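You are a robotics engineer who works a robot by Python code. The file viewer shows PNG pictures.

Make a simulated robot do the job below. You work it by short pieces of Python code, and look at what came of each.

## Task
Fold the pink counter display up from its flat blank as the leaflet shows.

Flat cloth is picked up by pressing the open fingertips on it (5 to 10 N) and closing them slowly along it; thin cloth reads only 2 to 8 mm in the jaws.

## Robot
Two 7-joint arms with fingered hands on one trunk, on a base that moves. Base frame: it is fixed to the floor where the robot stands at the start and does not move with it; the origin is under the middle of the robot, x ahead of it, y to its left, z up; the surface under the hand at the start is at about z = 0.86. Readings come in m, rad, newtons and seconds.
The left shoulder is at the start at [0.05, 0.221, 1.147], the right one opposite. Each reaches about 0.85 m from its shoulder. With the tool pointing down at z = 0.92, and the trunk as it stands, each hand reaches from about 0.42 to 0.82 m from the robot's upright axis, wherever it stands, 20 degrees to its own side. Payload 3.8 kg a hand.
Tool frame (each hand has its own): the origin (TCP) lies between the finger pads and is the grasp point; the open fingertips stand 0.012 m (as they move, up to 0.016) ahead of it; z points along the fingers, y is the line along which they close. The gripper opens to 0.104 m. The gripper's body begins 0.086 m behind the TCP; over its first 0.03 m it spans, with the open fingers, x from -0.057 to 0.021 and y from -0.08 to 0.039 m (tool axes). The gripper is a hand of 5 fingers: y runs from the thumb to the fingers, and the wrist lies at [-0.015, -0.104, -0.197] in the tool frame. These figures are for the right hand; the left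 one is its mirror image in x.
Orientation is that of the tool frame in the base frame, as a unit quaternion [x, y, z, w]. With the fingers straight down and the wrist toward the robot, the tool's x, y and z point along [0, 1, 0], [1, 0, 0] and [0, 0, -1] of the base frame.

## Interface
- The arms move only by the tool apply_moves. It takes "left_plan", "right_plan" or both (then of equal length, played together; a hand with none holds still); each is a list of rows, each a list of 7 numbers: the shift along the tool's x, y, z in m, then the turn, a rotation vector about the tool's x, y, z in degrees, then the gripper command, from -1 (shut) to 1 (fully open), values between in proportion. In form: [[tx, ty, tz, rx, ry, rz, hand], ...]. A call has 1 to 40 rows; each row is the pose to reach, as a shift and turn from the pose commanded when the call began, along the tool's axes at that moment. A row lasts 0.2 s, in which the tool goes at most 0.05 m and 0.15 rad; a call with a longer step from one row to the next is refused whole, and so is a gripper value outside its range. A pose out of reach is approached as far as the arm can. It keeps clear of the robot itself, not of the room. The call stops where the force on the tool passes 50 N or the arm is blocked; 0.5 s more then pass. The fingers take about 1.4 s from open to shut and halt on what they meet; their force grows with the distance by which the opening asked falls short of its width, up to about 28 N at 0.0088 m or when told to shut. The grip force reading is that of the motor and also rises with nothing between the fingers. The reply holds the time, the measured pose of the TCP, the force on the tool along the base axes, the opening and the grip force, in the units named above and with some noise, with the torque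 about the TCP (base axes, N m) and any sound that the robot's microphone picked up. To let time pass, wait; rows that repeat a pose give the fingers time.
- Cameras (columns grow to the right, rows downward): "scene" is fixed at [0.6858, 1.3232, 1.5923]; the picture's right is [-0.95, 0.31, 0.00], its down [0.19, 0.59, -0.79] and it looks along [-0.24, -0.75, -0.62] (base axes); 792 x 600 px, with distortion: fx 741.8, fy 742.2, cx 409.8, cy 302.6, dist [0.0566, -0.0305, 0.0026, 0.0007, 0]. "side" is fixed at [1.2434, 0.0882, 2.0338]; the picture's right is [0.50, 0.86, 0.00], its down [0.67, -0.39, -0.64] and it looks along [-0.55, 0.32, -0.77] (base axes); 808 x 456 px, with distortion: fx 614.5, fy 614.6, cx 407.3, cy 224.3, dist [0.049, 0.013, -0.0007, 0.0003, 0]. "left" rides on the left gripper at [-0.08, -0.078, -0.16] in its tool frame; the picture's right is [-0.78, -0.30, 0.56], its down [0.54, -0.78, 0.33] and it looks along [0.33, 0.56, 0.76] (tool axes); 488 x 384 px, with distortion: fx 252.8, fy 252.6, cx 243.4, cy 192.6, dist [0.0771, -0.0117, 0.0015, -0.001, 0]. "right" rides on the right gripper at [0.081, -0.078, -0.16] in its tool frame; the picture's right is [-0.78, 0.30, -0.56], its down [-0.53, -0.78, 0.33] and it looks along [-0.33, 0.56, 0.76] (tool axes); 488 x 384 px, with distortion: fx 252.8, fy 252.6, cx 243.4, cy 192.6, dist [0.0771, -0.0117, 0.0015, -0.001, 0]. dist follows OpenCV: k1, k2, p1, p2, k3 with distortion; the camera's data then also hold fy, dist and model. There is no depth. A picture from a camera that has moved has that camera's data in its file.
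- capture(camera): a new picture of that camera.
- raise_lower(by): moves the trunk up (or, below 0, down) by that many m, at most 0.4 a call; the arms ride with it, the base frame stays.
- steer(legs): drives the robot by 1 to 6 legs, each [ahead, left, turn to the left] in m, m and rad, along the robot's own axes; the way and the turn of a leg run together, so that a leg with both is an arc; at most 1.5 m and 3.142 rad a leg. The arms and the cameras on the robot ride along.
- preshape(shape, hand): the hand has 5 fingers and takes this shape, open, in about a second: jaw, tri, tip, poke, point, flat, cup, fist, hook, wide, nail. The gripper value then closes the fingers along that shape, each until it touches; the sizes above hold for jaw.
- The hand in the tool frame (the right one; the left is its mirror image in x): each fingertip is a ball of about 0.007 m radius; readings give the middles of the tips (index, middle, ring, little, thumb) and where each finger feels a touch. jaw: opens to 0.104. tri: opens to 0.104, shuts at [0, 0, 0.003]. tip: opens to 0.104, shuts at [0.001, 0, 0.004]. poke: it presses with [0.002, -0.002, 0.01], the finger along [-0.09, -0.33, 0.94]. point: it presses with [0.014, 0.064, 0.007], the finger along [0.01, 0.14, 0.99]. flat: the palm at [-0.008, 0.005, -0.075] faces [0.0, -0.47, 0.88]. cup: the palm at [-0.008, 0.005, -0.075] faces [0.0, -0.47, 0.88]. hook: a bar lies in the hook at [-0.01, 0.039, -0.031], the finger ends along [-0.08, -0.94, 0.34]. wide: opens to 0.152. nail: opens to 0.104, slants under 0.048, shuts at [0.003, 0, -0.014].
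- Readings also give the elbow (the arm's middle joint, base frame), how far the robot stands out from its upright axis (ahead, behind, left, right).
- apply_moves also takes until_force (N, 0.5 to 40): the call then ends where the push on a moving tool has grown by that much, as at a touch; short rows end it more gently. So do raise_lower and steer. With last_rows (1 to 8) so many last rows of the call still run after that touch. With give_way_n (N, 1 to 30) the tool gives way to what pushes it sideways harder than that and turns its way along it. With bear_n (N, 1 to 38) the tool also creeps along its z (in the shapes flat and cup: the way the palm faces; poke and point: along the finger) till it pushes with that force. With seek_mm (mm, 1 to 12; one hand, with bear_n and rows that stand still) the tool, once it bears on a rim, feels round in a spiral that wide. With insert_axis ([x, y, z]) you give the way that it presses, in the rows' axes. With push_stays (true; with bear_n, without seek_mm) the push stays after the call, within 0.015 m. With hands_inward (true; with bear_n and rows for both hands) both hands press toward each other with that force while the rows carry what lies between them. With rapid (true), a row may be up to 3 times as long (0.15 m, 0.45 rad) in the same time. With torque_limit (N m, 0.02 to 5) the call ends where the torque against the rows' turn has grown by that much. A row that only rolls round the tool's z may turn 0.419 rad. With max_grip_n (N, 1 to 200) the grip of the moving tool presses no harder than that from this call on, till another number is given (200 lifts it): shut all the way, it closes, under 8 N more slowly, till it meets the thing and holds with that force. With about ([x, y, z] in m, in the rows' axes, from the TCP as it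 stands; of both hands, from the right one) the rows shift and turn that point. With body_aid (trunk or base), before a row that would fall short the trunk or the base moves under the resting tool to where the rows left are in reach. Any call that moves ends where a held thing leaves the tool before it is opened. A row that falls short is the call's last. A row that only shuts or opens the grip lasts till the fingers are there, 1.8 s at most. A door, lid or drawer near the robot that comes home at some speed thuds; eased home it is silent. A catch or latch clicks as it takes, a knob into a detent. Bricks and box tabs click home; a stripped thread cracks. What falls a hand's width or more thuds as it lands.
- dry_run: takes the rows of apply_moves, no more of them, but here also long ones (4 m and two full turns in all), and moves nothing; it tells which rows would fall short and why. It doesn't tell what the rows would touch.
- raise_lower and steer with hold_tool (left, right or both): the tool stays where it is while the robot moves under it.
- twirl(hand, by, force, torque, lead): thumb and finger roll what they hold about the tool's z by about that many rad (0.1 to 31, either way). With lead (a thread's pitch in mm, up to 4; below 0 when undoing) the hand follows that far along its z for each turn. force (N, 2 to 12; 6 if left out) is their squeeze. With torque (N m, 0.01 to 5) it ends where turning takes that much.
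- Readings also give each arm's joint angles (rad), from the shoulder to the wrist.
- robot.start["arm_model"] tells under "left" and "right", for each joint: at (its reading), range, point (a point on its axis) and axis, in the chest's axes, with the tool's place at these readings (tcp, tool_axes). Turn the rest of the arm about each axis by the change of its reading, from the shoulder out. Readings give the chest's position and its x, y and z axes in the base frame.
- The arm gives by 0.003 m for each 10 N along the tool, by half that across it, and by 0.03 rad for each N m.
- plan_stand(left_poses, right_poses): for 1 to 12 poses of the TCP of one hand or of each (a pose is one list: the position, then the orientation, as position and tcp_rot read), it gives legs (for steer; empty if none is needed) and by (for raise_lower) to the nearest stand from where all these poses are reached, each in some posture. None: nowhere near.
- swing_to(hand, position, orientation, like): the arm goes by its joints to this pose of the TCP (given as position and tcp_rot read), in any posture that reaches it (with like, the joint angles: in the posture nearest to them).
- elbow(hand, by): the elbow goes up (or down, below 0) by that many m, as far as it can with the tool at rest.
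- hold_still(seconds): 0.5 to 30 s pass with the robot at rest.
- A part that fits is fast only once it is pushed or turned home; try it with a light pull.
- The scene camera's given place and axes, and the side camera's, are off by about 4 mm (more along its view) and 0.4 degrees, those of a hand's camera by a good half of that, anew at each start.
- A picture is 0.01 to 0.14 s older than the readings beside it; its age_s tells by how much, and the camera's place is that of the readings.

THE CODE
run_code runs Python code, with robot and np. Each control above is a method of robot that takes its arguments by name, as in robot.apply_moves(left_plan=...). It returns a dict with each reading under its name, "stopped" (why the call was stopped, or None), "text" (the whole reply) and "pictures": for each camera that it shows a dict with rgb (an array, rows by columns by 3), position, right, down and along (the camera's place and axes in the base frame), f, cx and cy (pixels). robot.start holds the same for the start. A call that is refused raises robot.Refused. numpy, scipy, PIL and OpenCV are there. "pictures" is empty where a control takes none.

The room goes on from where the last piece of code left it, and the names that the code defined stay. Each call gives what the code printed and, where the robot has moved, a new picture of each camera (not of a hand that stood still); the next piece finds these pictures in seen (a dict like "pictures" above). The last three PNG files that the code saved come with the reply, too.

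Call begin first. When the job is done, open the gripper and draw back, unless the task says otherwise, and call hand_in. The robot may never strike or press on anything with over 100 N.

Request:
begin()

```text
The code runs in /workdir/runs/start0.
clock: 0.0
left_position: [0.3383, 0.4761, 1.1133]
left_tcp_rot: [0.708, 0.707, 0.0, 0.0]
left_wrist_force: [-1.1, 0.2, -0.9]
left_torque: [-0.01, 0.02, 0.0]
left_grip_width: 0.1039
left_gripper_force: 0.1
left_shape: jaw
left_fingertips: [[-0.0062, 0.0581, 0.0027], [0.0108, 0.0581, 0.0038], [0.0276, 0.0594, 0.0004], [0.043, 0.0568, -0.0192], [-0.0002, -0.0585, 0.0017]]
left_joint angles: [-0.094, 1.126, 1.134, 2.086, 1.421, -1.88, 0.112]
left_elbow: [0.0406, 0.4941, 1.0441]
right_position: [0.4933, 0.0541, 1.1015]
right_tcp_rot: [0.707, 0.707, 0.0, 0.001]
right_wrist_force: [-0.1, 0.6, 0.2]
right_torque: [0.0, 0.03, 0.0]
right_grip_width: 0.1035
right_gripper_force: 0.1
right_shape: jaw
right_fingertips: [[0.0062, 0.0579, 0.0038], [-0.0107, 0.0592, 0.0035], [-0.0279, 0.0592, -0.0007], [-0.0427, 0.0569, -0.0187], [0.0001, -0.0582, 0.0022]]
right_joint angles: [1.758, 0.225, -1.178, 1.702, -2.142, 1.843, -1.864]
right_elbow: [0.3386, -0.2592, 1.1697]
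trunk travel left (down, up): [-0.225, 0.231]
robot x, y, heading: [0.0014, 0.004, -0.003]
stands out: [0.57, 0.316, 0.556, 0.325]
chest position: [0.0118, -0.0008, 1.1522]
chest axes: [[0.99, 0.0, -0.141], [0.0, 1.0, -0.0001], [0.141, 0.0001, 0.99]]
at 0 s; pictures: scene, right, left, side
```

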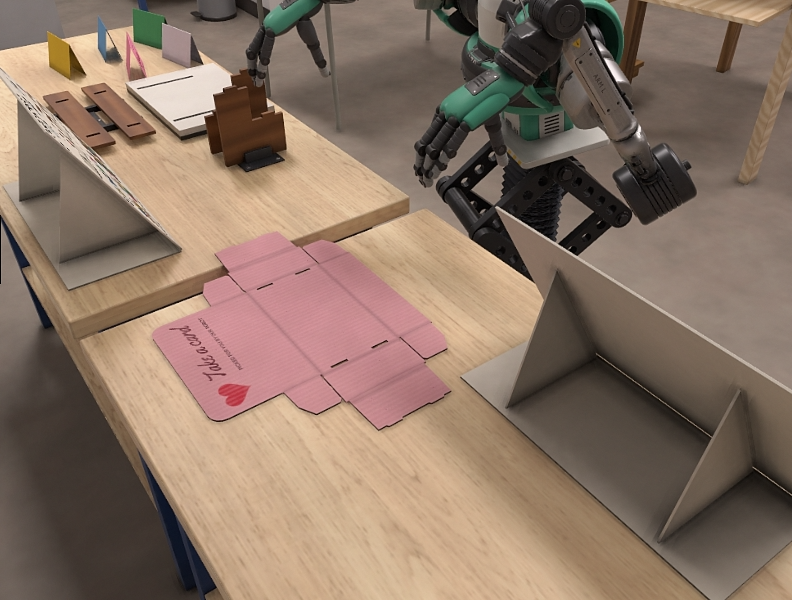

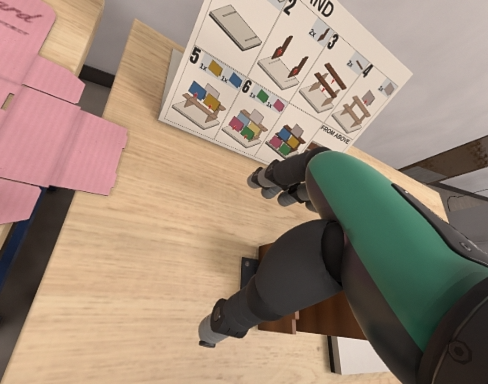

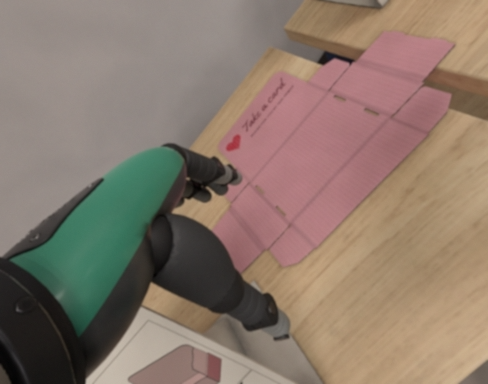

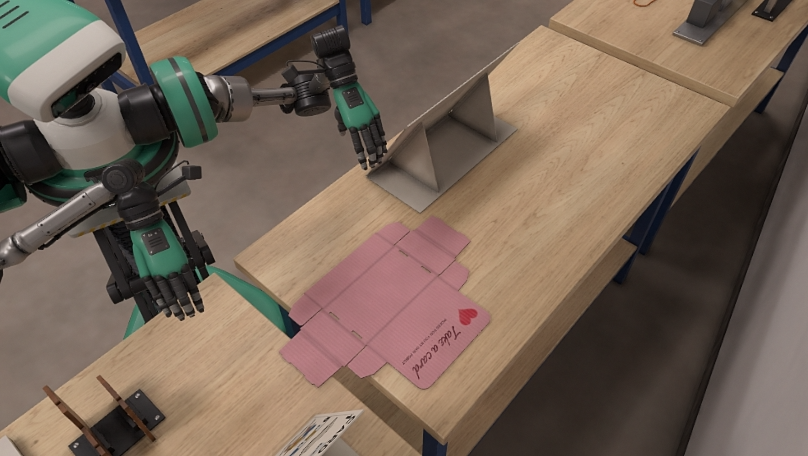

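```python
import cv2, json
from PIL import Image
print(robot.start.keys())
print(robot.start['arm_model'])
P=robot.start['pictures']
for k,v in P.items():
    print(k,{a:b for a,b in v.items() if a!='rgb'})
def save(img,name,s=1,crop=None):
    if crop is not None:
        x0,y0,x1,y1=crop; img=img[y0:y1,x0:x1]
    im=Image.fromarray(np.asarray(img).astype(np.uint8))
    if s!=1: im=im.resize((int(im.width*s),int(im.height*s)),Image.LANCZOS)
    im.save(name)
save(P['scene']['rgb'],'a.png',3,(130,200,480,450))
save(P['side']['rgb'],'b.png',4,(260,190,510,410))
save(P['left']['rgb'],'c.png',2.5)
```

```text
dict_keys(['stopped', 'text', 'clock', 'left_position', 'left_tcp_rot', 'left_wrist_force', 'left_torque', 'left_grip_width', 'left_gripper_force', 'left_shape', 'left_fingertips', 'left_joint angles', 'left_elbow', 'right_position', 'right_tcp_rot', 'right_wrist_force', 'right_torque', 'right_grip_width', 'right_gripper_force', 'right_shape', 'right_fingertips', 'right_joint angles', 'right_elbow', 'trunk travel left (down, up)', 'robot x, y, heading', 'stands out', 'chest position', 'chest axes', 'pictures', 'arm_model'])
{'left': {'at': [-0.09425, 1.12661, 1.13394, 2.08567, 1.4214, -1.87902, 0.111], 'range': [[-1.15192, 2.96706], [-0.40143, 2.56563], [-2.56563, 2.56563], [0.03491, 2.51327], [-2.86234, 2.86234], [-2.00713, 2.00713], [-3.00197, 3.00197]], 'point': [[0.0397, 0.1519, 0.0003], [0.0397, 0.2209, 0.0003], [0.0362, 0.3001, -0.0372], [0.0427, 0.4962, -0.1017], [0.0965, 0.514, -0.0086], [0.1976, 0.4904, 0.1888], [0.2365, 0.4904, 0.15]], 'axis': [[0.0, -1.0, -0.0001], [0.9956, 0.0, -0.0939], [0.0404, -0.903, 0.4278], [0.8662, -0.1817, -0.4654], [-0.4533, 0.1058, -0.885], [-0.0788, -0.9938, -0.0784], [-0.7085, 0.0005, 0.7057]], 'slides': [False, False, False, False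, False, False, False], 'tcp': [0.3288, 0.4753, 0.0083], 'tool_axes': [[0.0006, 1.0, 0.0], [0.99, -0.0006, 0.1411], [0.1411, -0.0001, -0.99]]}, 'right': {'at': [1.75702, 0.22497, -1.17827, 1.7017, -2.14117, 1.84342, -1.86349], 'range': [[-1.15192, 2.96706], [-0.40143, 2.56563], [-2.56563, 2.56563], [0.03491, 2.51327], [-2.86234, 2.86234], [-2.00713, 2.00713], [-3.00197, 3.00197]], 'point': [[0.0397, -0.1522, 0.0002], [0.0397, -0.2213, 0.0002], [0.1237, -0.2408, 0.016], [0.3234, -0.2597, 0.0652], [0.3525, -0.166, 0.1127], [0.3537, 0.0396, 0.199], [0.3927, 0.0396, 0.1602]], 'axis': [[0.0, -1.0, -0.0001], [0.1853, 0.0001, -0.9827], [0.9579, -0.223, 0.1806], [-0.2551, -0.3729, 0.8921], [0.0054, 0.9221, 0.387], [-0.6761, 0.2885, -0.678], [0.7081, 0.0002, -0.7061]], 'slides': [False, False, False, False, False, False, False], 'tcp': [0.4849, 0.0546, 0.0184], 'tool_axes': [[-0.0001, 1.0, 0.0002], [0.9901, 0.0001, 0.1406], [0.1406, 0.0002, -0.9901]]}}
scene {'position': array([0.6858, 1.3232, 1.5923]), 'right': array([-0.9508,  0.3097,  0.    ]), 'down': array([ 0.1911,  0.5866, -0.787 ]), 'along': array([-0.2438, -0.7483, -0.617 ]), 'f': 741.8, 'cx': 409.8, 'cy': 302.6, 'fy': 742.2, 'dist': array([ 0.0566, -0.0305,  0.0026,  0.0007,  0.    ]), 'model': 'radial', 'age_s': 0.039}
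right {'position': array([0.4157, 0.135 , 1.2615]), 'right': array([ 0.2968, -0.7757,  0.5569]), 'down': array([-0.7768, -0.5353, -0.3316]), 'along': array([ 0.5554, -0.3341, -0.7615]), 'f': 252.8, 'cx': 243.4, 'cy': 192.6, 'fy': 252.6, 'dist': array([ 0.0771, -0.0117,  0.0015, -0.001 ,  0.    ]), 'model': 'radial', 'age_s': 0.024}
left {'position': array([0.2594, 0.3944, 1.2741]), 'right': array([-0.2963, -0.776 , -0.5568]), 'down': array([-0.7764,  0.5353, -0.3327]), 'along': array([ 0.5562,  0.3338, -0.761 ]), 'f': 252.8, 'cx': 243.4, 'cy': 192.6, 'fy': 252.6, 'dist': array([ 0.0771, -0.0117,  0.0015, -0.001 ,  0.    ]), 'model': 'radial', 'age_s': 0.022}
side {'position': array([1.2434, 0.0882, 2.0338]), 'right': array([0.5031, 0.8642, 0.    ]), 'down': array([ 0.6653, -0.3873, -0.6383]), 'along': array([-0.5516,  0.3211, -0.7698]), 'f': 614.5, 'cx': 407.3, 'cy': 224.3, 'fy': 614.6, 'dist': array([ 0.049 ,  0.013 , -0.0007,  0.0003,  0.    ]), 'model': 'radial', 'age_s': 0.087}
at 0 s; pictures: a.png, b.png, c.png
```

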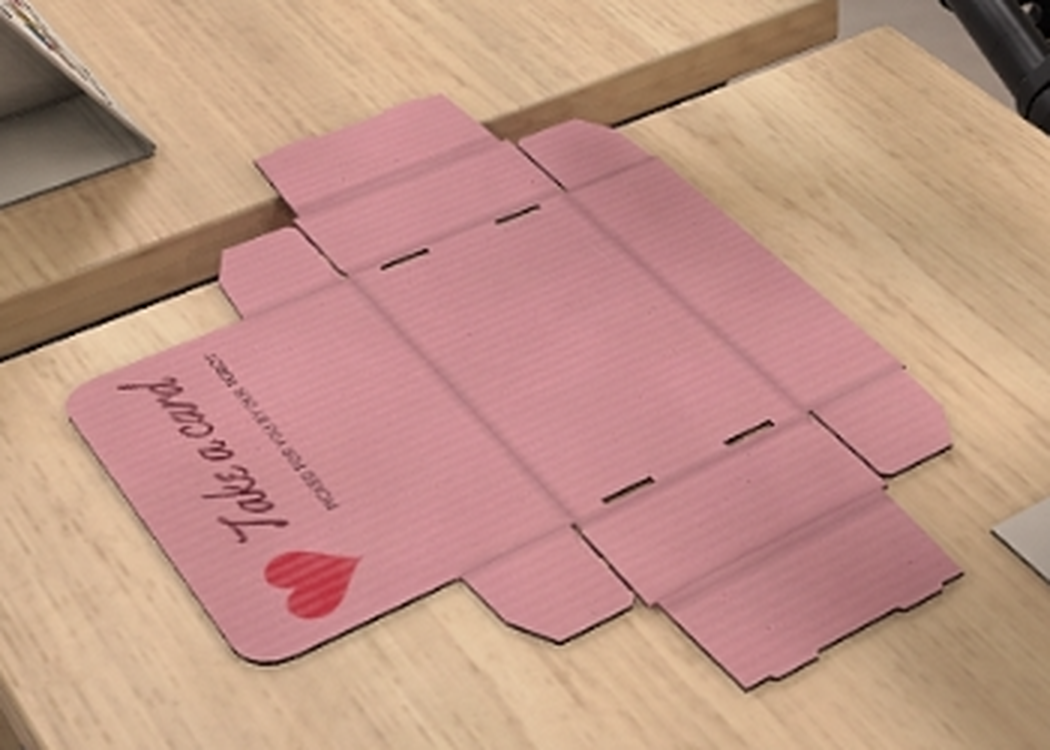

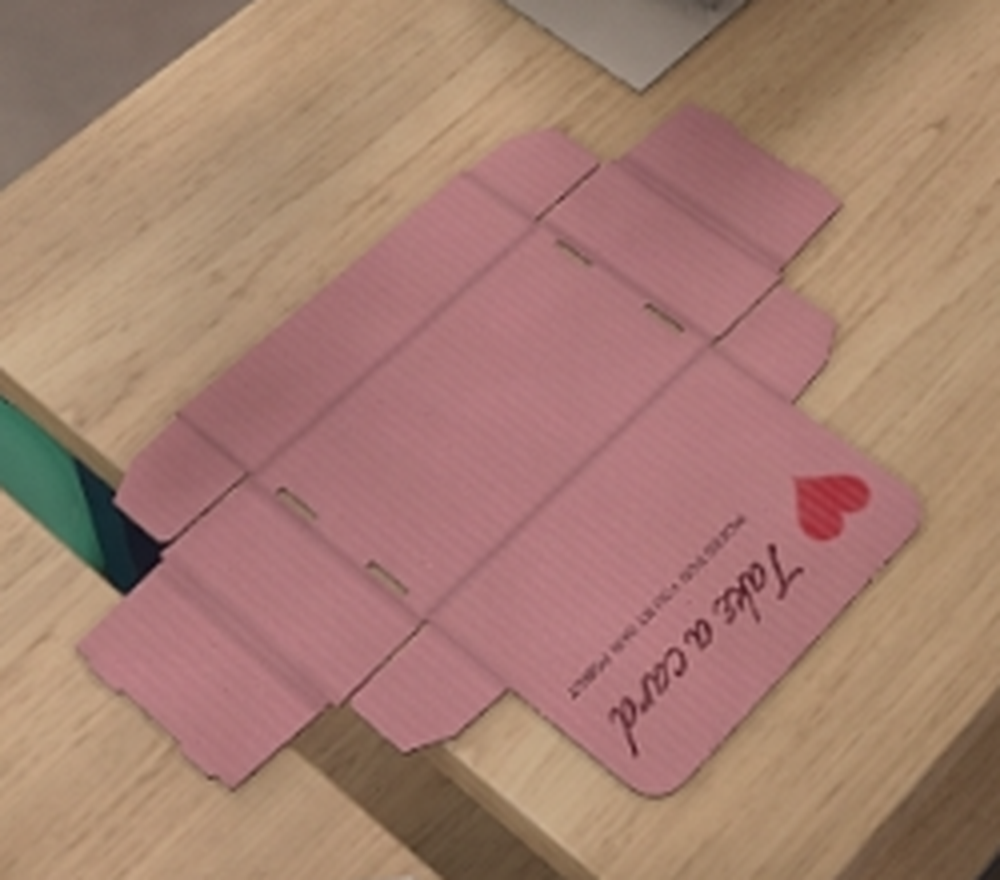

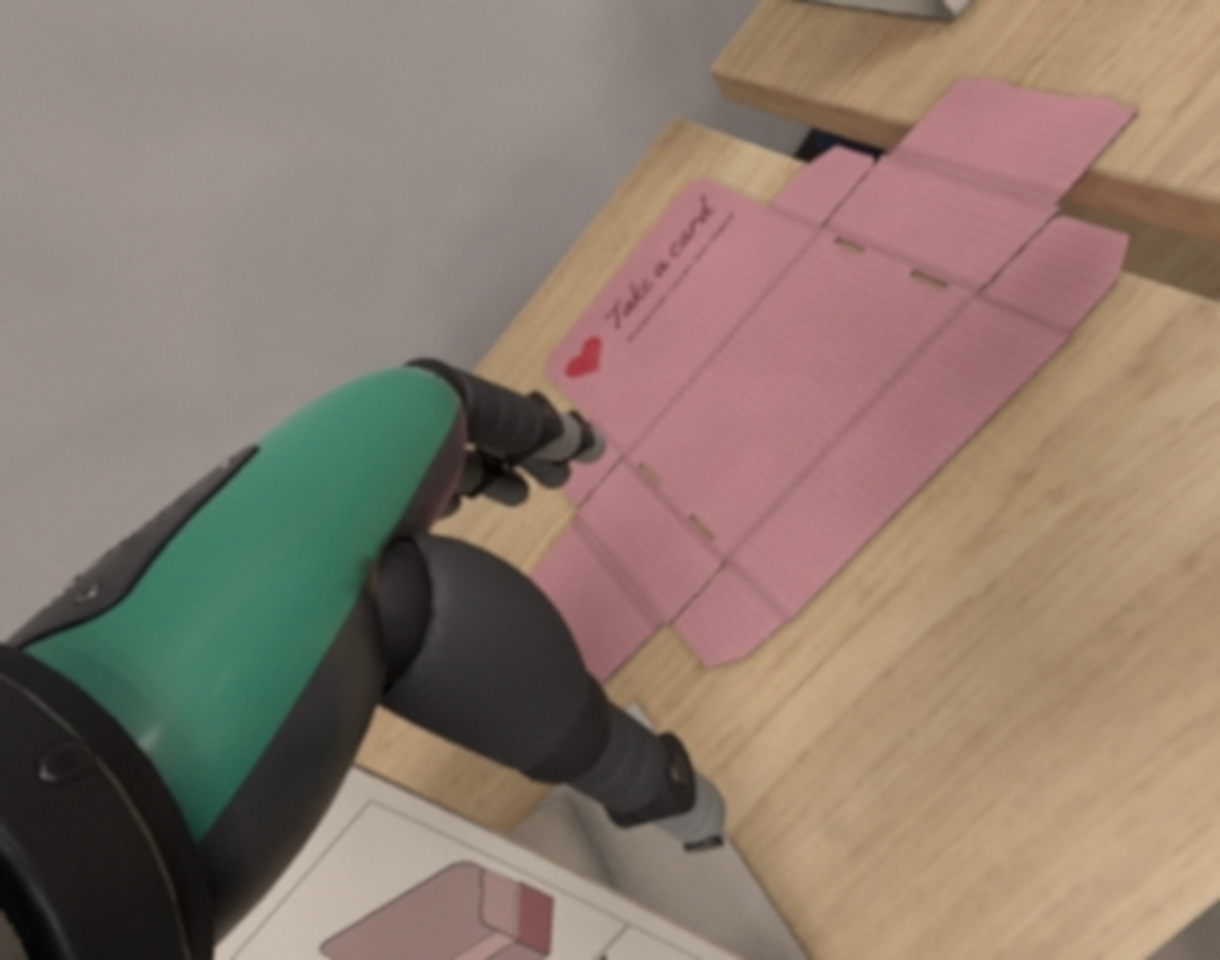

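```python
from scipy.spatial.transform import Rotation as Rot, Slerp
np.set_printoptions(precision=4,suppress=True,linewidth=160)
def K(c): return np.array([[c['f'],0,c['cx']],[0,c.get('fy',c['f']),c['cy']],[0,0,1.]])
def Rc(c):
    M=np.array([c['right'],c['down'],c['along']],float)
    u,s,vt=np.linalg.svd(M); return u@vt
def ray(c,uv):
    p=cv2.undistortPoints(np.array([[uv]],float),K(c),np.array(c['dist'],float))[0,0]
    d=Rc(c).T@np.array([p[0],p[1],1.]); return np.array(c['position'],float),d/np.linalg.norm(d)
def onz(c,uv,z):
    o,d=ray(c,uv); return o+d*(z-o[2])/d[2]
def proj(c,X):
    X=np.atleast_2d(np.array(X,float)); Y=(X-c['position'])@Rc(c).T
    return cv2.projectPoints(Y,np.zeros(3),np.zeros(3),K(c),np.array(c['dist'],float))[0][:,0]
def tri(*obs):
    A=np.zeros((3,3));b=np.zeros(3);rs=[]
    for c,uv in obs:
        o,d=ray(c,uv);M=np.eye(3)-np.outer(d,d);A+=M;b+=M@o;rs.append((o,M))
    X=np.linalg.solve(A,b); return X,[round(float(np.linalg.norm(M@(X-o))),4) for o,M in rs]
sc=lambda u,v:(130+(u+.5)/3-.5,200+(v+.5)/3-.5)
sd=lambda u,v:(260+(u+.5)/4-.5,190+(v+.5)/4-.5)
lf=lambda u,v:((u+.5)/2.5-.5,(v+.5)/2.5-.5)
pts={'base FL':((808,411),(537,219),(725,562)),'base BL':((575,526),(714,343),(624,458)),
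'base FR':((566,190),(248,474),(980,292)),'base BR':((347,275),(426,621),(824,226)),
'front L':((904,367),(464,172),(793,616)),'front R':((659,157),(179,414),(1074,331)),
'L end F':((963,574),(688,102),None),'L end B':((746,690),(842,205),None),
'R end F':((442,95),(77,649),(1136,110)),'R end B':((254,162),(232,792),(962,81)),
'earBL root':((461,579),(793,403),None),'earBR root':((243,318),(507,688),(772,205))}
for k,(a,b,c) in pts.items():
    ob=[(P['scene'],sc(*a)),(P['side'],sd(*b))]
    X=tri(*ob)
    print(k,X, tri(*ob,(P['left'],lf(*c))) if c else '')
for k,(a,b) in {'stand corner':((460,376),(420,212)),'stand top near':((497,207),(366,175)),'table corner':((427,209),(234,260)),'table far':((80,341),(446,441))}.items():
    print(k,tri((P['scene'],a),(P['side'],b)))
```

```text
base FL (array([0.4415, 0.5163, 0.865 ]), [0.002, 0.002]) (array([0.4418, 0.5144, 0.8644]), [0.0024, 0.0026, 0.0026])
base BL (array([0.5707, 0.5604, 0.864 ]), [0.0026, 0.0026]) (array([0.5713, 0.5576, 0.863 ]), [0.0032, 0.0039, 0.0038])
base FR (array([0.5152, 0.29  , 0.8641]), [0.0028, 0.0028]) (array([0.5153, 0.2872, 0.8644]), [0.0028, 0.0043, 0.004])
base BR (array([0.6452, 0.3325, 0.8646]), [0.0034, 0.0034]) (array([0.6451, 0.329 , 0.864 ]), [0.0031, 0.0054, 0.0045])
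front L (array([0.3844, 0.4965, 0.8625]), [0.0029, 0.0029]) (array([0.3854, 0.4925, 0.8616]), [0.0045, 0.0046, 0.0059])
front R (array([0.4575, 0.2734, 0.8629]), [0.0038, 0.0038]) (array([0.458 , 0.2701, 0.8638]), [0.0042, 0.0054, 0.0051])
L end F (array([0.4068, 0.6447, 0.8623]), [0.0017, 0.0017]) 
L end B (array([0.5223, 0.6821, 0.8621]), [0.0027, 0.0027]) 
R end F (array([0.5651, 0.1669, 0.862 ]), [0.0038, 0.0038]) (array([0.5651, 0.1646, 0.8628]), [0.0034, 0.0051, 0.0036])
R end B (array([0.68  , 0.2036, 0.8619]), [0.0031, 0.0031]) (array([0.6795, 0.201 , 0.8613]), [0.0023, 0.0048, 0.0034])
earBL root (array([0.6279, 0.5774, 0.8631]), [0.0027, 0.0027]) 
earBR root (array([0.7014, 0.3512, 0.8637]), [0.0026, 0.0026]) (array([0.7015, 0.3477, 0.8631]), [0.0023, 0.0047, 0.0044])
stand corner (array([0.385 , 0.6236, 0.865 ]), [0.0019, 0.0019])
stand top near (array([0.3132, 0.5038, 1.0342]), [0.0313, 0.0313])
table corner (array([0.2798, 0.1694, 0.8553]), [0.006, 0.006])
table far (array([0.8978, 0.3699, 0.8572]), [0.006, 0.006])
at 0 s; pictures: none, as the robot has not moved
```

```python
save(P['side']['rgb'],'a.png',4,(320,10,560,240))
save(P['scene']['rgb'],'b.png',2,(380,0,792,600))
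save(P['right']['rgb'],'c.png',2.5)
```

```text
at 0 s; pictures: a.png, b.png, c.png
```

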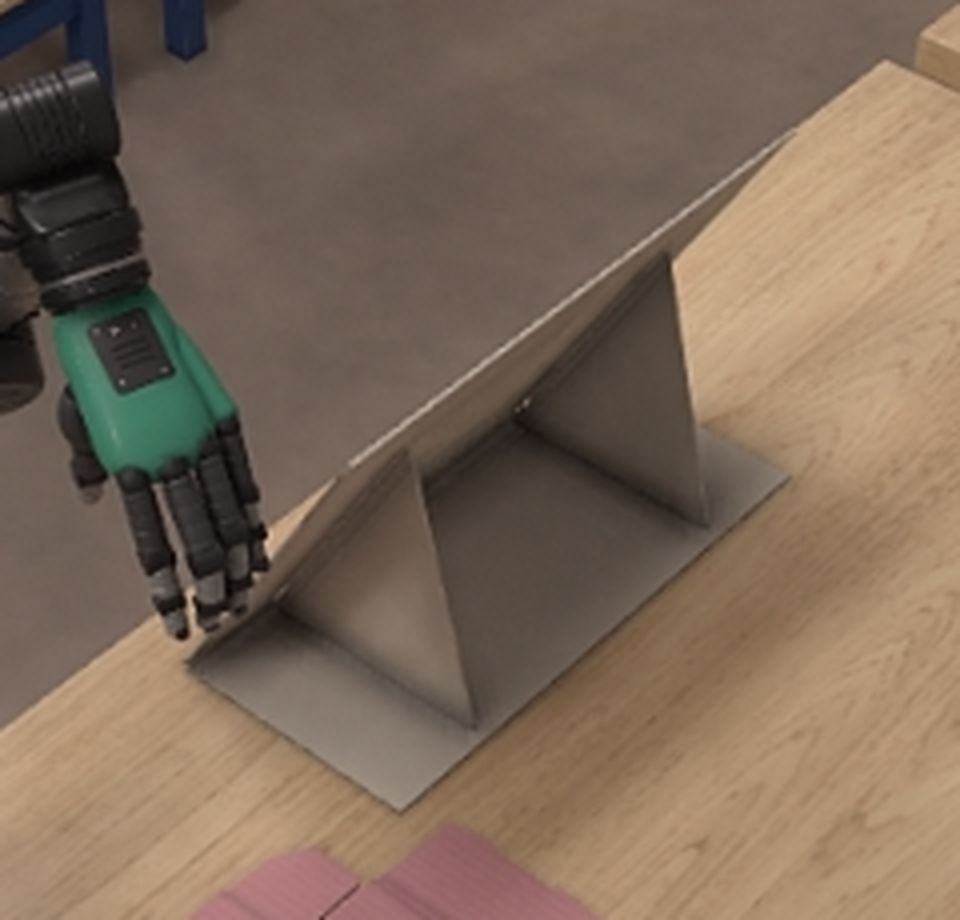

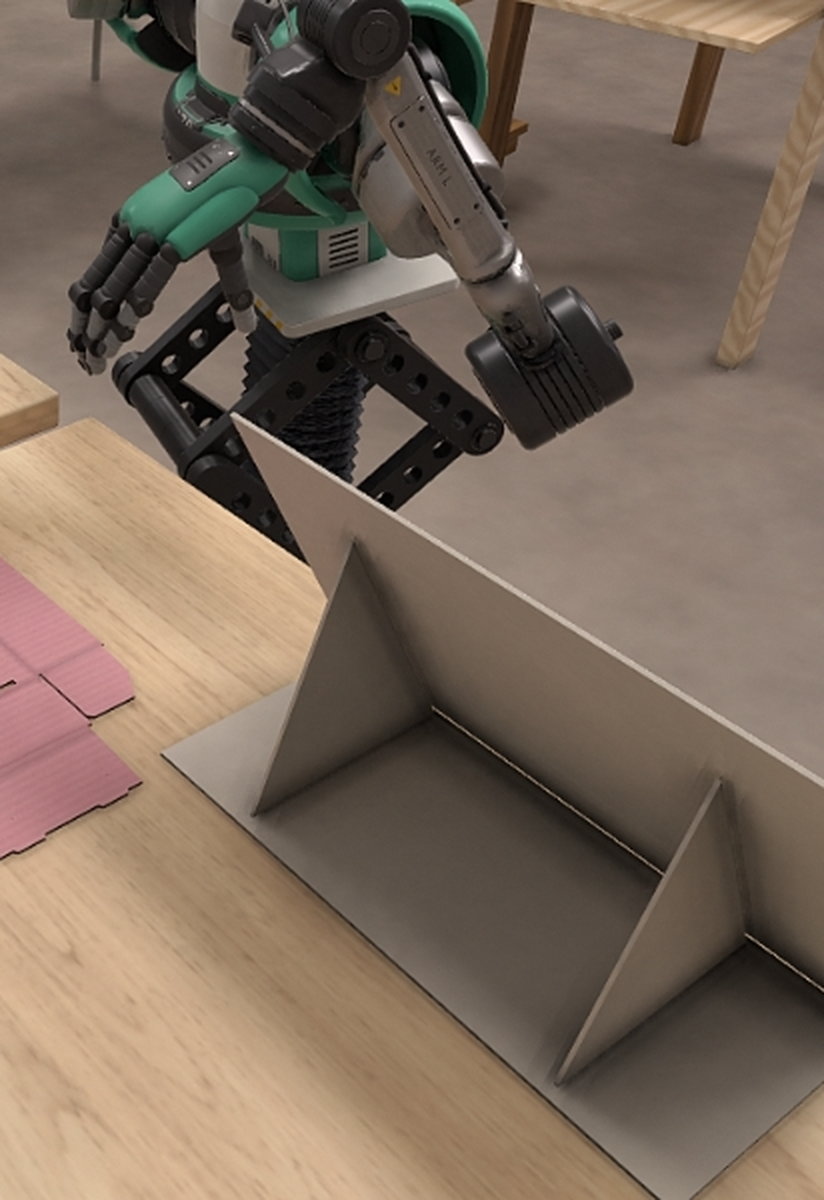

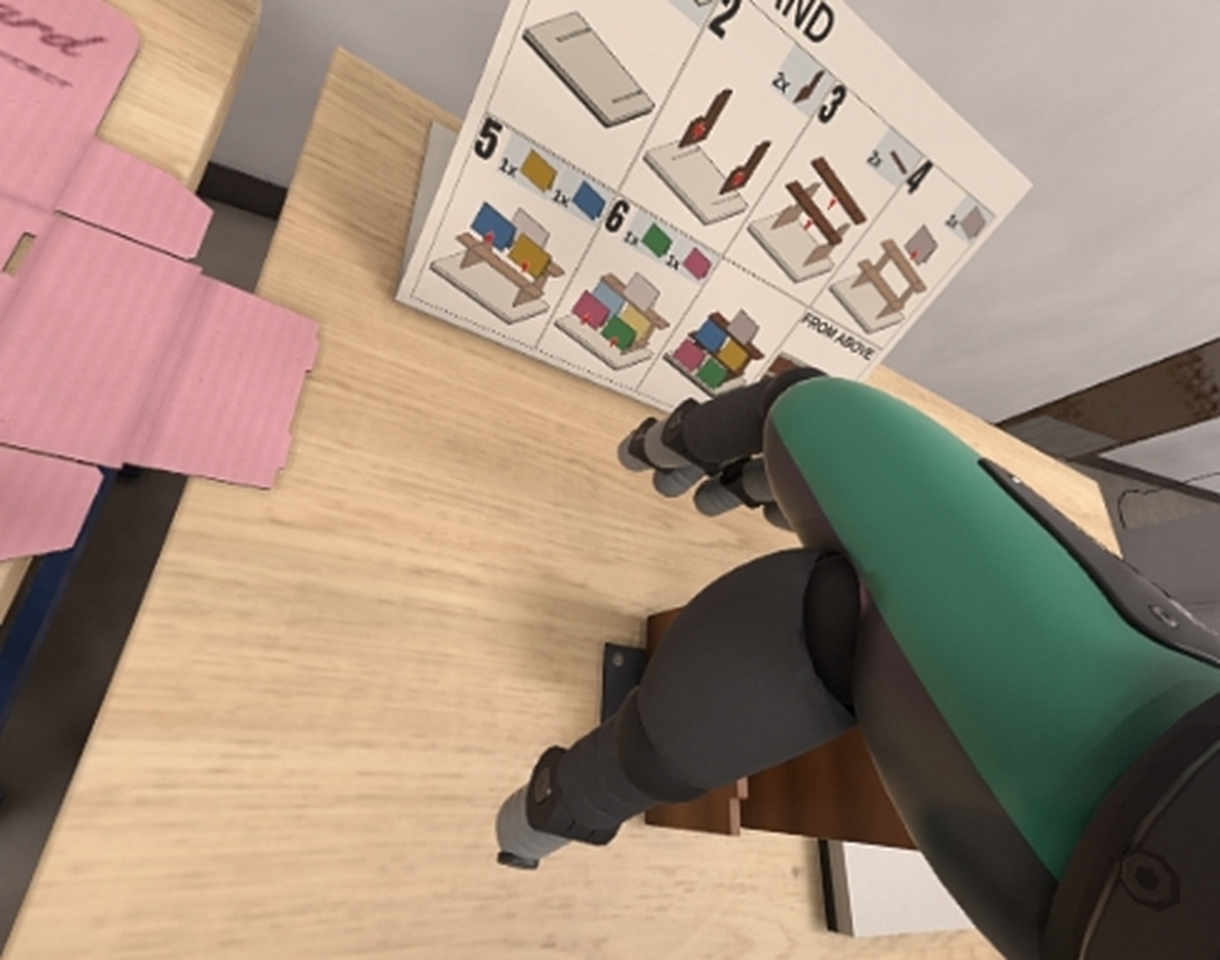

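```python
s2=lambda u,v:(320+(u+.5)/4-.5,10+(v+.5)/4-.5)
top=tri((P['scene'],(497,207)),(P['side'],s2(350,465)));print(top)
for uv in [(187,663),(400,811),(791,478)]: print(onz(P['side'],s2(*uv),0.862))
print(onz(P['side'],s2(796,130),top[0][2]))
print('tables')
for uv in [(234,260),(446,441),(542,25),(730,105),(216,270)]: print(onz(P['side'],uv,0.86))
ST={'last':robot.start}
CMD={}
def pose(h,r=None):
    r=r or ST['last']
    return np.array(r[h+'_position'],float),Rot.from_quat(r[h+'_tcp_rot'])
def sync(h=None):
    for k in ([h] if h else ['left','right']): CMD[k]=pose(k)
sync()
GR={'left':1.0,'right':1.0}
def rows_for(h,poses,grips=None):
    p0,R0=CMD[h]; out=[]
    for i,(p,R) in enumerate(poses):
        g=GR[h] if grips is None else (grips[i] if hasattr(grips,'__len__') else grips)
        out.append([float(x) for x in list(R0.inv().apply(np.array(p)-p0))+list(np.degrees((R0.inv()*R).as_rotvec()))]+[float(g)])
    return out
def interp(a,b,step=0.03,astep=0.12,n=None):
    (p0,R0),(p1,R1)=a,b
    rv=(R0.inv()*R1).as_rotvec()
    if n is None: n=max(1,int(np.ceil(max(np.linalg.norm(np.array(p1)-p0)/step,np.linalg.norm(rv)/astep))))
    return [(p0+(np.array(p1)-p0)*k/n,R0*Rot.from_rotvec(rv*k/n)) for k in range(1,n+1)]
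CAMT={'left':(np.array([-0.08,-0.078,-0.16]),np.array([[-0.78,-0.30,0.56],[0.54,-0.78,0.33],[0.33,0.56,0.76]])),
      'right':(np.array([0.081,-0.078,-0.16]),np.array([[-0.78,0.30,-0.56],[-0.53,-0.78,0.33],[-0.33,0.56,0.76]]))}
for h in CAMT:
    p,R=pose(h); c=P[h]
    CAMT[h]=(R.inv().apply(c['position']-p),Rc(c)@R.as_matrix()); print(CAMT[h])
```

```text
(array([0.3434, 0.6105, 1.1239]), [0.0023, 0.0023])
[0.2036 0.568  0.862 ]
[0.3856 0.6234 0.862 ]
[0.2581 1.0224 0.862 ]
[0.2162 1.0118 1.1239]
tables
[0.2913 0.1695 0.86  ]
[0.9045 0.371  0.86  ]
[-0.1208  1.4052  0.86  ]
[0.4851 1.612  0.86  ]
[0.2978 0.1236 0.86  ]
(array([-0.0818, -0.0788, -0.1608]), array([[-0.7764, -0.2952,  0.5569],
       [ 0.5341, -0.7772,  0.3327],
       [ 0.3346,  0.5558,  0.7611]]))
(array([ 0.0807, -0.0774, -0.1602]), array([[-0.7765,  0.2976, -0.5554],
       [-0.5349, -0.7773,  0.3313],
       [-0.3331,  0.5543,  0.7628]]))
at 0 s; pictures: none, as the robot has not moved
```

```python
import time
LF=np.array([[0.204,0.568,0.862],[0.077,0.968,0.862],[0.216,1.012,1.124],[0.343,0.61,1.124]])
def camat(h,p,R):
    c=dict(P[h]); t,M=CAMT[h]; c['position']=p+R.apply(t); A=M@R.as_matrix().T
    c['right'],c['down'],c['along']=A; return c
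def lookpose(h,C,T,uv,roll):
    # tool pose with camera at C, target T at pixel uv, nearest to 'down' pose then rolled about sight line
    t,M=CAMT[h]; c=P[h]
    d=M.T@np.array([(uv[0]-c['cx'])/c['f'],(uv[1]-c['cy'])/c['f'],1]); d/=np.linalg.norm(d)
    w=np.array(T)-C; w/=np.linalg.norm(w)
    R0=Rot.from_quat([.7071,.7071,0,0]); d0=R0.apply(d)
    ax=np.cross(d0,w); R=Rot.from_rotvec(ax/np.linalg.norm(ax)*np.arccos(d0@w))*R0
    R=Rot.from_rotvec(w*np.radians(roll))*R
    return np.array(C)-R.apply(t),R
for C in [(-0.03,0.68,1.22),(0.0,0.66,1.25)]:
  for roll in [-60,-30,0,30]:
    p,R=lookpose('left',np.array(C),LF.mean(0),(320,130),roll)
    c=camat('left',p,R)
    r=robot.dry_run(left_plan=rows_for('left',[(p,R)]))
    print(C,roll,p,R.apply([0,0,1]),proj(c,LF).round().tolist(),r['text'][:300])
```

```text
(-0.03, 0.68, 1.22) -60 [0.0217 0.7477 1.0425] [ 0.428  -0.2376 -0.872 ] [[468.0, 278.0], [184.0, 192.0], [176.0, -27.0], [701.0, -45.0]] every row is in reach
left fingertips at the last pose, as now bent (base frame): [[0.058, 0.792, 1.045], [0.046, 0.801, 1.036], [0.033, 0.811, 1.032], [0.012, 0.82, 1.041], [-0.01, 0.696, 1.039]]
(-0.03, 0.68, 1.22) -30 [0.0249 0.7903 1.0664] [ 0.2289 -0.0115 -0.9734] [[573.0, 190.0], [229.0, 248.0], [141.0, 82.0], [579.0, -201.0]] every row is in reach
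left fingertips at the last pose, as now bent (base frame): [[0.075, 0.817, 1.076], [0.066, 0.832, 1.072], [0.057, 0.847, 1.074], [0.042, 0.857, 1.09], [-0.023, 0.756, 1.054]]
(-0.03, 0.68, 1.22) 0 [0.0453 0.8178 1.1013] [ 0.1143  0.2843 -0.9519] [[622.0, 46.0], [298.0, 282.0], [151.0, 175.0], [381.0, -224.0]] every row is in reach
left fingertips at the last pose, as now bent (base frame): [[0.102, 0.823, 1.108], [0.099, 0.84, 1.111], [0.096, 0.855, 1.119], [0.087, 0.863, 1.141], [-0.012, 0.806, 1.09]]
(-0.03, 0.68, 1.22) 30 [0.0774 0.823  1.1378] [ 0.1148  0.5704 -0.8133] [[563.0, -95.0], [386.0, 283.0], [194.0, 248.0], [221.0, -131.0]] every row is in reach
left fingertips at the last pose, as now bent (base frame): [[0.133, 0.809, 1.133], [0.137, 0.823, 1.142], [0.139, 0.834, 1.155], [0.136, 0.836, 1.18], [0.019, 0.834, 1.136]]
(0.0, 0.66, 1.25) -60 [0.0264 0.7343 1.0696] [ 0.3287 -0.1957 -0.9239] [[472.0, 272.0], [198.0, 187.0], [176.0, -16.0], [725.0, -62.0]] every row is in reach
left fingertips at the last pose, as now bent (base frame): [[0.06, 0.78, 1.069], [0.048, 0.789, 1.062], [0.033, 0.798, 1.059], [0.013, 0.806, 1.071], [-0.003, 0.682, 1.069]]
(0.0, 0.66, 1.25) -30 [0.0305 0.7764 1.0942] [ 0.1085  0.0227 -0.9938] [[572.0, 182.0], [240.0, 238.0], [145.0, 89.0], [591.0, -227.0]] every row is in reach
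left fingertips at the last pose, as now bent (base frame): [[0.08, 0.806, 1.098], [0.07, 0.82, 1.096], [0.06, 0.834, 1.1], [0.047, 0.844, 1.117], [-0.017, 0.74, 1.087]]
(0.0, 0.66, 1.25) 0 [0.0538 0.8041 1.1271] [-0.0162  0.3118 -0.95  ] [[613.0, 39.0], [302.0, 266.0], [157.0, 179.0], [380.0, -247.0]] every row is in reach
left fingertips at the last pose, as now bent (base frame): [[0.111, 0.812, 1.127], [0.107, 0.829, 1.131], [0.104, 0.843, 1.14], [0.098, 0.85, 1.162], [-0.004, 0.79, 1.122]]
(0.0, 0.66, 1.25) 30 [0.0898 0.81   1.1596] [-0.0119  0.5943 -0.8041] [[549.0, -95.0], [381.0, 265.0], [200.0, 249.0], [212.0, -143.0]] every row is in reach
left fingertips at the last pose, as now bent (base frame): [[0.145, 0.799, 1.148], [0.149, 0.813, 1.157], [0.153, 0.824, 1.17], [0.153, 0.825, 1.194], [0.031, 0.818, 1.165]]
at 0 s; pictures: scene, side
```

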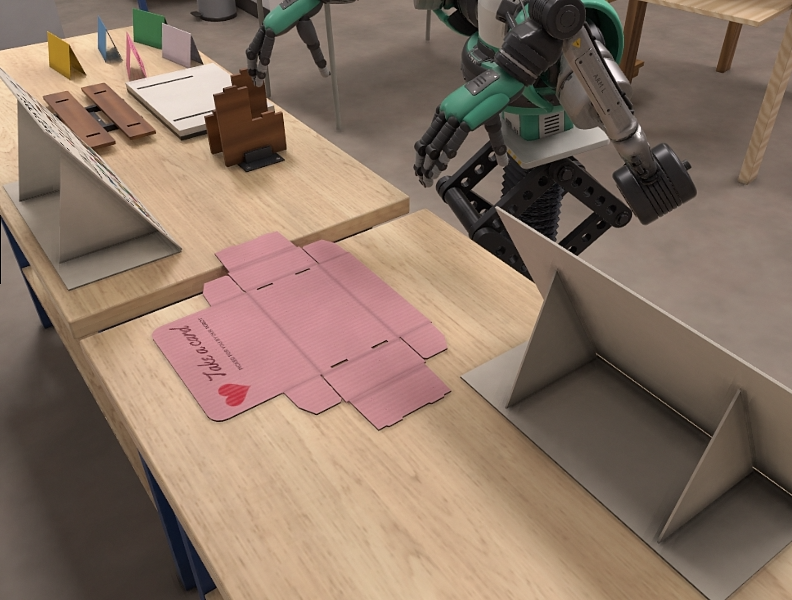

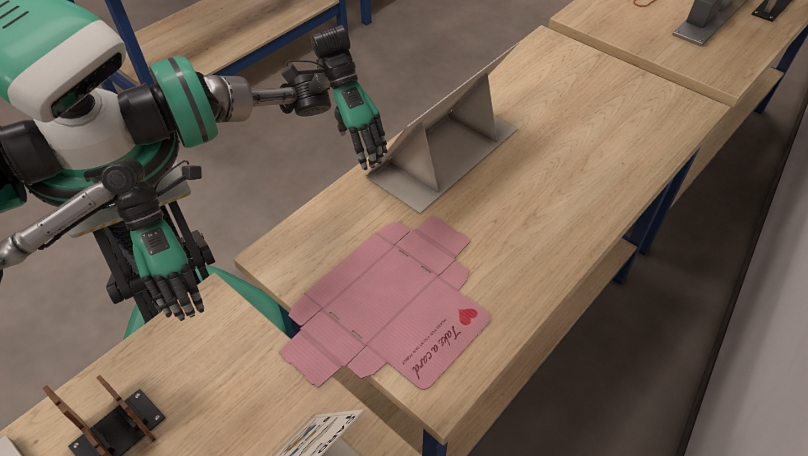

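```python
def brief(r,hs=('left','right')):
    s='t=%.1f stop=%s'%(r['clock'],r['stopped'])
    for h in hs:
        if h+'_position' in r:
            s+='\n %s p=%s F=%s T=%s w=%s'%(h,np.array(r[h+'_position']),r[h+'_wrist_force'],r[h+'_torque'],r[h+'_grip_width'])
    return s
def run(L=None,Rr=None,gl=None,gr=None,quiet=False,**kw):
    # L,Rr lists of absolute poses
    n=max(len(L or []),len(Rr or []))
    if L: L=list(L)+[L[-1]]*(n-len(L))
    if Rr: Rr=list(Rr)+[Rr[-1]]*(n-len(Rr))
    def gg(g):
        if g is None: return None
        if hasattr(g,'__len__'): return list(g)+[g[-1]]*(n-len(g))
        return [g]*n
    gl,gr=gg(gl),gg(gr)
    for i in range(0,n,40):
        a={}
        if L: a['left_plan']=rows_for('left',L[i:i+40],None if gl is None else gl[i:i+40])
        if Rr: a['right_plan']=rows_for('right',Rr[i:i+40],None if gr is None else gr[i:i+40])
        r=robot.apply_moves(**a,**kw); ST['last']={**ST['last'],**r}
        for h,Q in (('left',L),('right',Rr)):
            if Q:
                GR[h]=a[h+'_plan'][-1][6]
                tgt=Q[i:i+40][-1]
                if r['stopped'] or np.linalg.norm(tgt[0]-pose(h)[0])>0.012 or 'bear_n' in kw: sync(h)
                else: CMD[h]=(np.array(tgt[0]),tgt[1])
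        if r['stopped']: break
    if not quiet: print(brief(r,[h for h,Q in (('left',L),('right',Rr)) if Q]))
    return r
def path(h,*way,step=0.03,astep=0.12):
    out=[];a=CMD[h]
    for b in way:
        b=(np.array(b[0],float),b[1]); out+=interp(a,b,step,astep);a=b
    return out
def cap(c):
    r=robot.capture(camera=c); return r['pictures'][c]
p,R=lookpose('left',np.array((-0.12,0.72,1.22)),LF.mean(0),(310,140),-30)
print(p,proj(camat('left',p,R),LF))
R0=CMD['left'][1]
Q=path('left',((0.3,0.47,1.22),R0),((0.08,0.65,1.22),R0),(p,R))
print(robot.dry_run(left_plan=rows_for('left',Q))['text'])
r=run(L=Q); print(r['text'])
c1=cap('left'); save(c1['rgb'],'a.png',2.5)
```

```text
[-0.0222  0.8023  1.0702] [[491.4748 194.9898]
 [216.1573 256.1521]
 [151.4444  87.6253]
 [467.5378 -50.972 ]]
left hand would fall short: row 11, 12, 13, 14, 15, 16, 22 (row 11: joint 1, 6 at its end (1 is at the shoulder); short by 0.018 m and 0.0 rad; the last pose is in reach with the trunk moved by 0.05 m; with body_aid the robot looks for a place from which the rows are in reach)
left fingertips at the last pose, as now bent (base frame): [[0.029, 0.823, 1.086], [0.024, 0.838, 1.08], [0.017, 0.854, 1.079], [0.001, 0.868, 1.09], [-0.072, 0.773, 1.053]]
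t=2.7 stop=None
 left p=[0.1599 0.5845 1.2196] F=[0.4, 0.3, -0.5] T=[0.0, -0.03, -0.03] w=0.1039
clock: 2.7
left_position: [0.1599, 0.5845, 1.2196]
left_tcp_rot: [0.708, 0.706, 0.0, 0.001]
left_wrist_force: [0.4, 0.3, -0.5]
left_torque: [0.0, -0.03, -0.03]
left_grip_width: 0.1039
left_gripper_force: 0.0
left_shape: jaw
left_fingertips: [[-0.0062, 0.0581, 0.0027], [0.0108, 0.0581, 0.0038], [0.0276, 0.0594, 0.0004], [0.043, 0.0568, -0.0192], [-0.0002, -0.0585, 0.0017]]
left_joint angles: [-1.169, 1.072, 2.391, 1.646, 1.813, -2.019, -0.293]
left_elbow: [-0.0702, 0.4876, 1.1349]
left hand out of reach, approached as far as the arm can: row 11 (row 11: joint 1, 6 at its end (1 is at the shoulder); short by 0.019 m and 0.0 rad)
right_position: [0.4948, 0.0536, 1.1017]
right_tcp_rot: [0.707, 0.707, -0.001, 0.0]
right_wrist_force: [-0.1, -1.0, -0.5]
right_torque: [0.01, 0.03, -0.01]
right_grip_width: 0.1035
right_gripper_force: 0.0
right_shape: jaw
right_fingertips: [[0.0062, 0.0579, 0.0038], [-0.0107, 0.0592, 0.0035], [-0.0279, 0.0592, -0.0007], [-0.0427, 0.0569, -0.0187], [0.0001, -0.0582, 0.0022]]
right_joint angles: [1.765, 0.223, -1.175, 1.7, -2.138, 1.848, -1.864]
right_elbow: [0.3415, -0.2596, 1.1704]
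left joints allow a turn about the tool's z of: [0.0, -0.698]
trunk travel left (down, up): [-0.225, 0.231]
robot x, y, heading: [0.0014, 0.004, -0.003]
stands out: [0.571, 0.316, 0.647, 0.324]
chest position: [0.0124, 0.0007, 1.1506]
chest axes: [[0.9895, 0.0, -0.1443], [0.0, 1.0, -0.0002], [0.1443, 0.0001, 0.9895]]
at 3 s; pictures: scene, left, side, a.png
```

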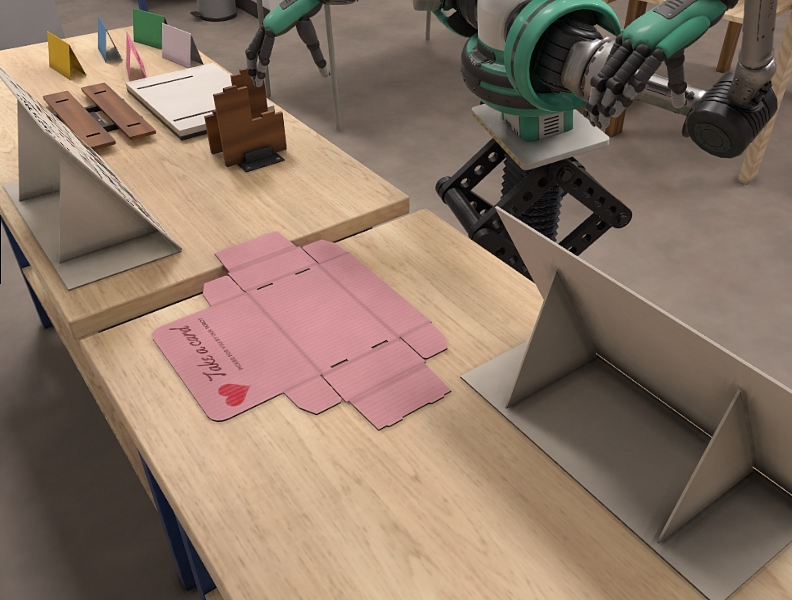

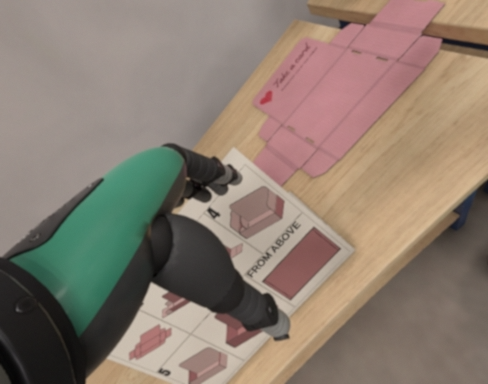

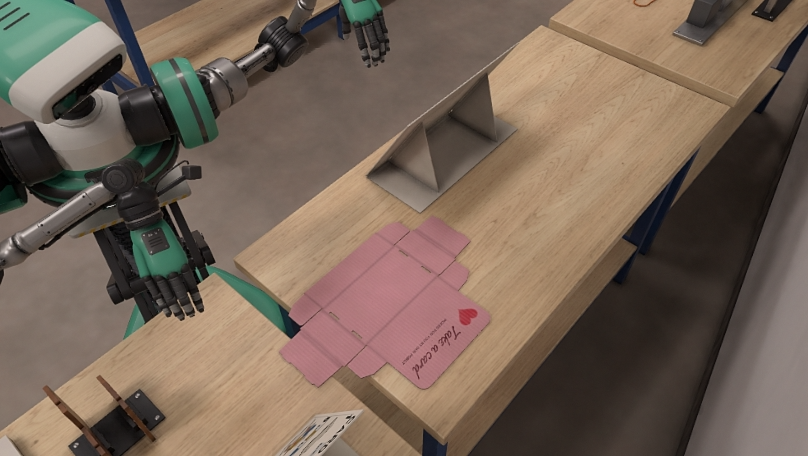

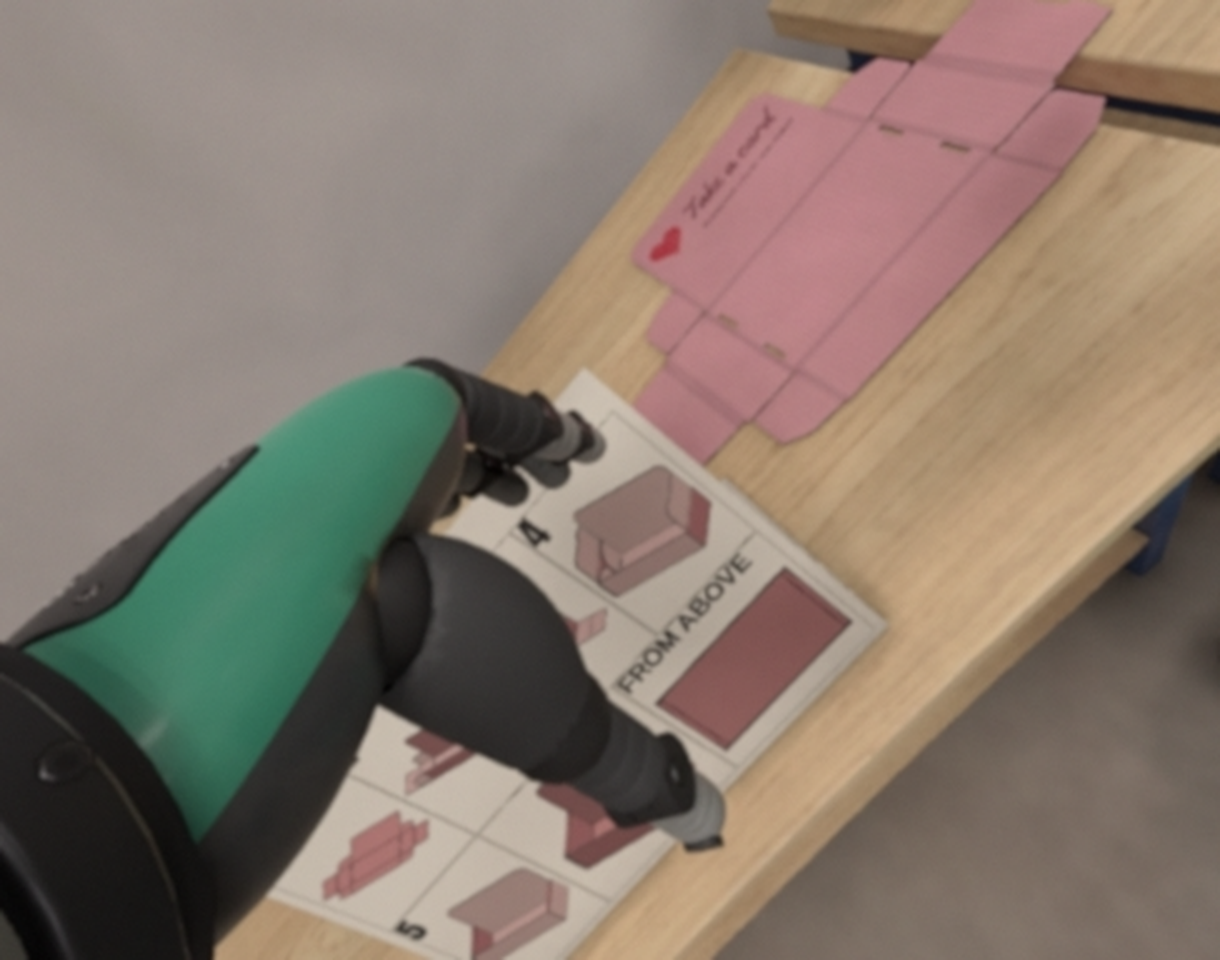

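```python
def dry(L=None,Rr=None,show=True):
    a={}
    n=max(len(L or []),len(Rr or []))
    def sub(Q):
        Q=list(Q)+[Q[-1]]*(n-len(Q))
        if n>40: Q=[Q[int(round(i))] for i in np.linspace(0,n-1,40)]
        return Q
    if L: a['left_plan']=rows_for('left',sub(L))
    if Rr: a['right_plan']=rows_for('right',sub(Rr))
    t=robot.dry_run(**a)['text']; ok='every row is in reach' in t
    if not ok and show: print('DRY:',t[:600])
    return ok
sync()
p,R=lookpose('left',np.array((-0.1,0.72,1.24)),LF.mean(0),(310,140),-25)
print(p,proj(camat('left',p,R),LF))
Q=path('left',((0.14,0.72,1.2),CMD['left'][1]),(p,R))
if dry(L=Q):
    r=run(L=Q)
    c1=cap('left'); save(c1['rgb'],'a.png',2.5)
```

```text
[-0.011   0.8078  1.0879] [[499.2039 176.8511]
 [228.1686 261.9655]
 [145.2439 104.025 ]
 [457.1619 -73.4206]]
DRY: left hand would fall short: row 2, 3, 4, 5, 6, 11, 12 (row 2: joint 1, 6 at its end (1 is at the shoulder); short by 0.019 m and 0.0 rad; the last pose is in reach with the trunk moved by 0.05 m; with body_aid the robot looks for a place from which the rows are in reach)
left fingertips at the last pose, as now bent (base frame): [[0.043, 0.825, 1.1], [0.038, 0.84, 1.096], [0.031, 0.856, 1.096], [0.017, 0.871, 1.11], [-0.063, 0.782, 1.072]]
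at 3 s; pictures: scene, side
```

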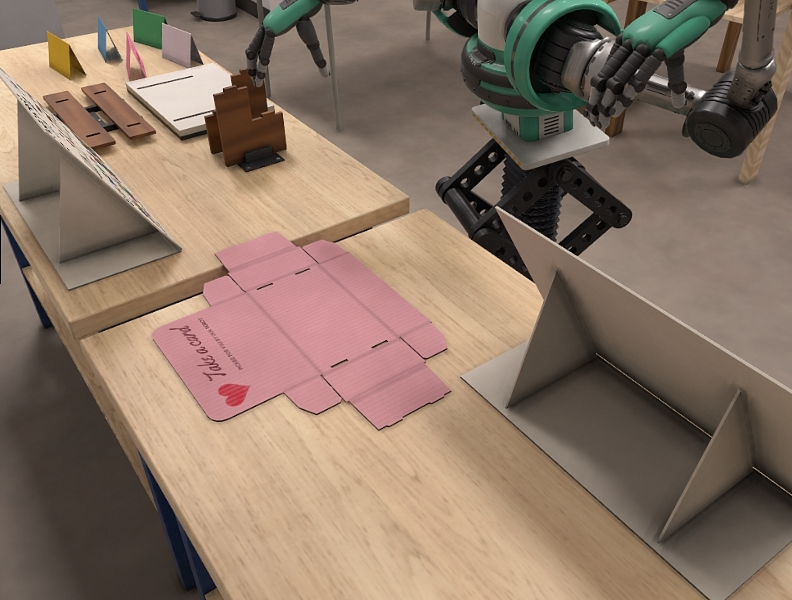

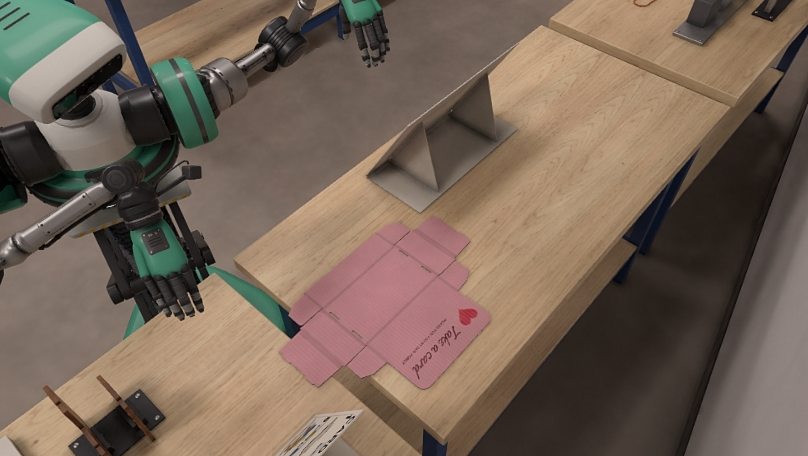

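```python
def upd(r):
    ST['last']={**ST['last'],**r}; sync(); return r
r=upd(robot.raise_lower(by=0.1)); print(brief(r))
for roll in [-15,0,15]:
    p,R=lookpose('left',np.array((-0.1,0.72,1.24)),LF.mean(0),(320,160),roll)
    print(p,proj(camat('left',p,R),LF).round().tolist())
    Q=path('left',(p,R))
    if dry(L=Q):
        r=run(L=Q)
        c1=cap('left'); save(c1['rgb'],'a.png',2.5);break
```

```text
t=4.5 stop=None
 left p=[0.1608 0.5844 1.3185] F=[-1.3, 0.8, 1.4] T=[0.0, -0.02, -0.01] w=0.1039
 right p=[0.4923 0.0545 1.2002] F=[-0.6, 0.5, 0.6] T=[0.02, 0.01, -0.01] w=0.1035
[0.0063 0.8202 1.108 ] [[532.0, 168.0], [258.0, 297.0], [158.0, 152.0], [422.0, -50.0]]
t=7.5 stop=None
 left p=[0.0059 0.8172 1.1085] F=[0.1, 0.4, -0.3] T=[-0.01, 0.02, 0.02] w=0.1039
at 8 s; pictures: scene, right, left, side, a.png
```

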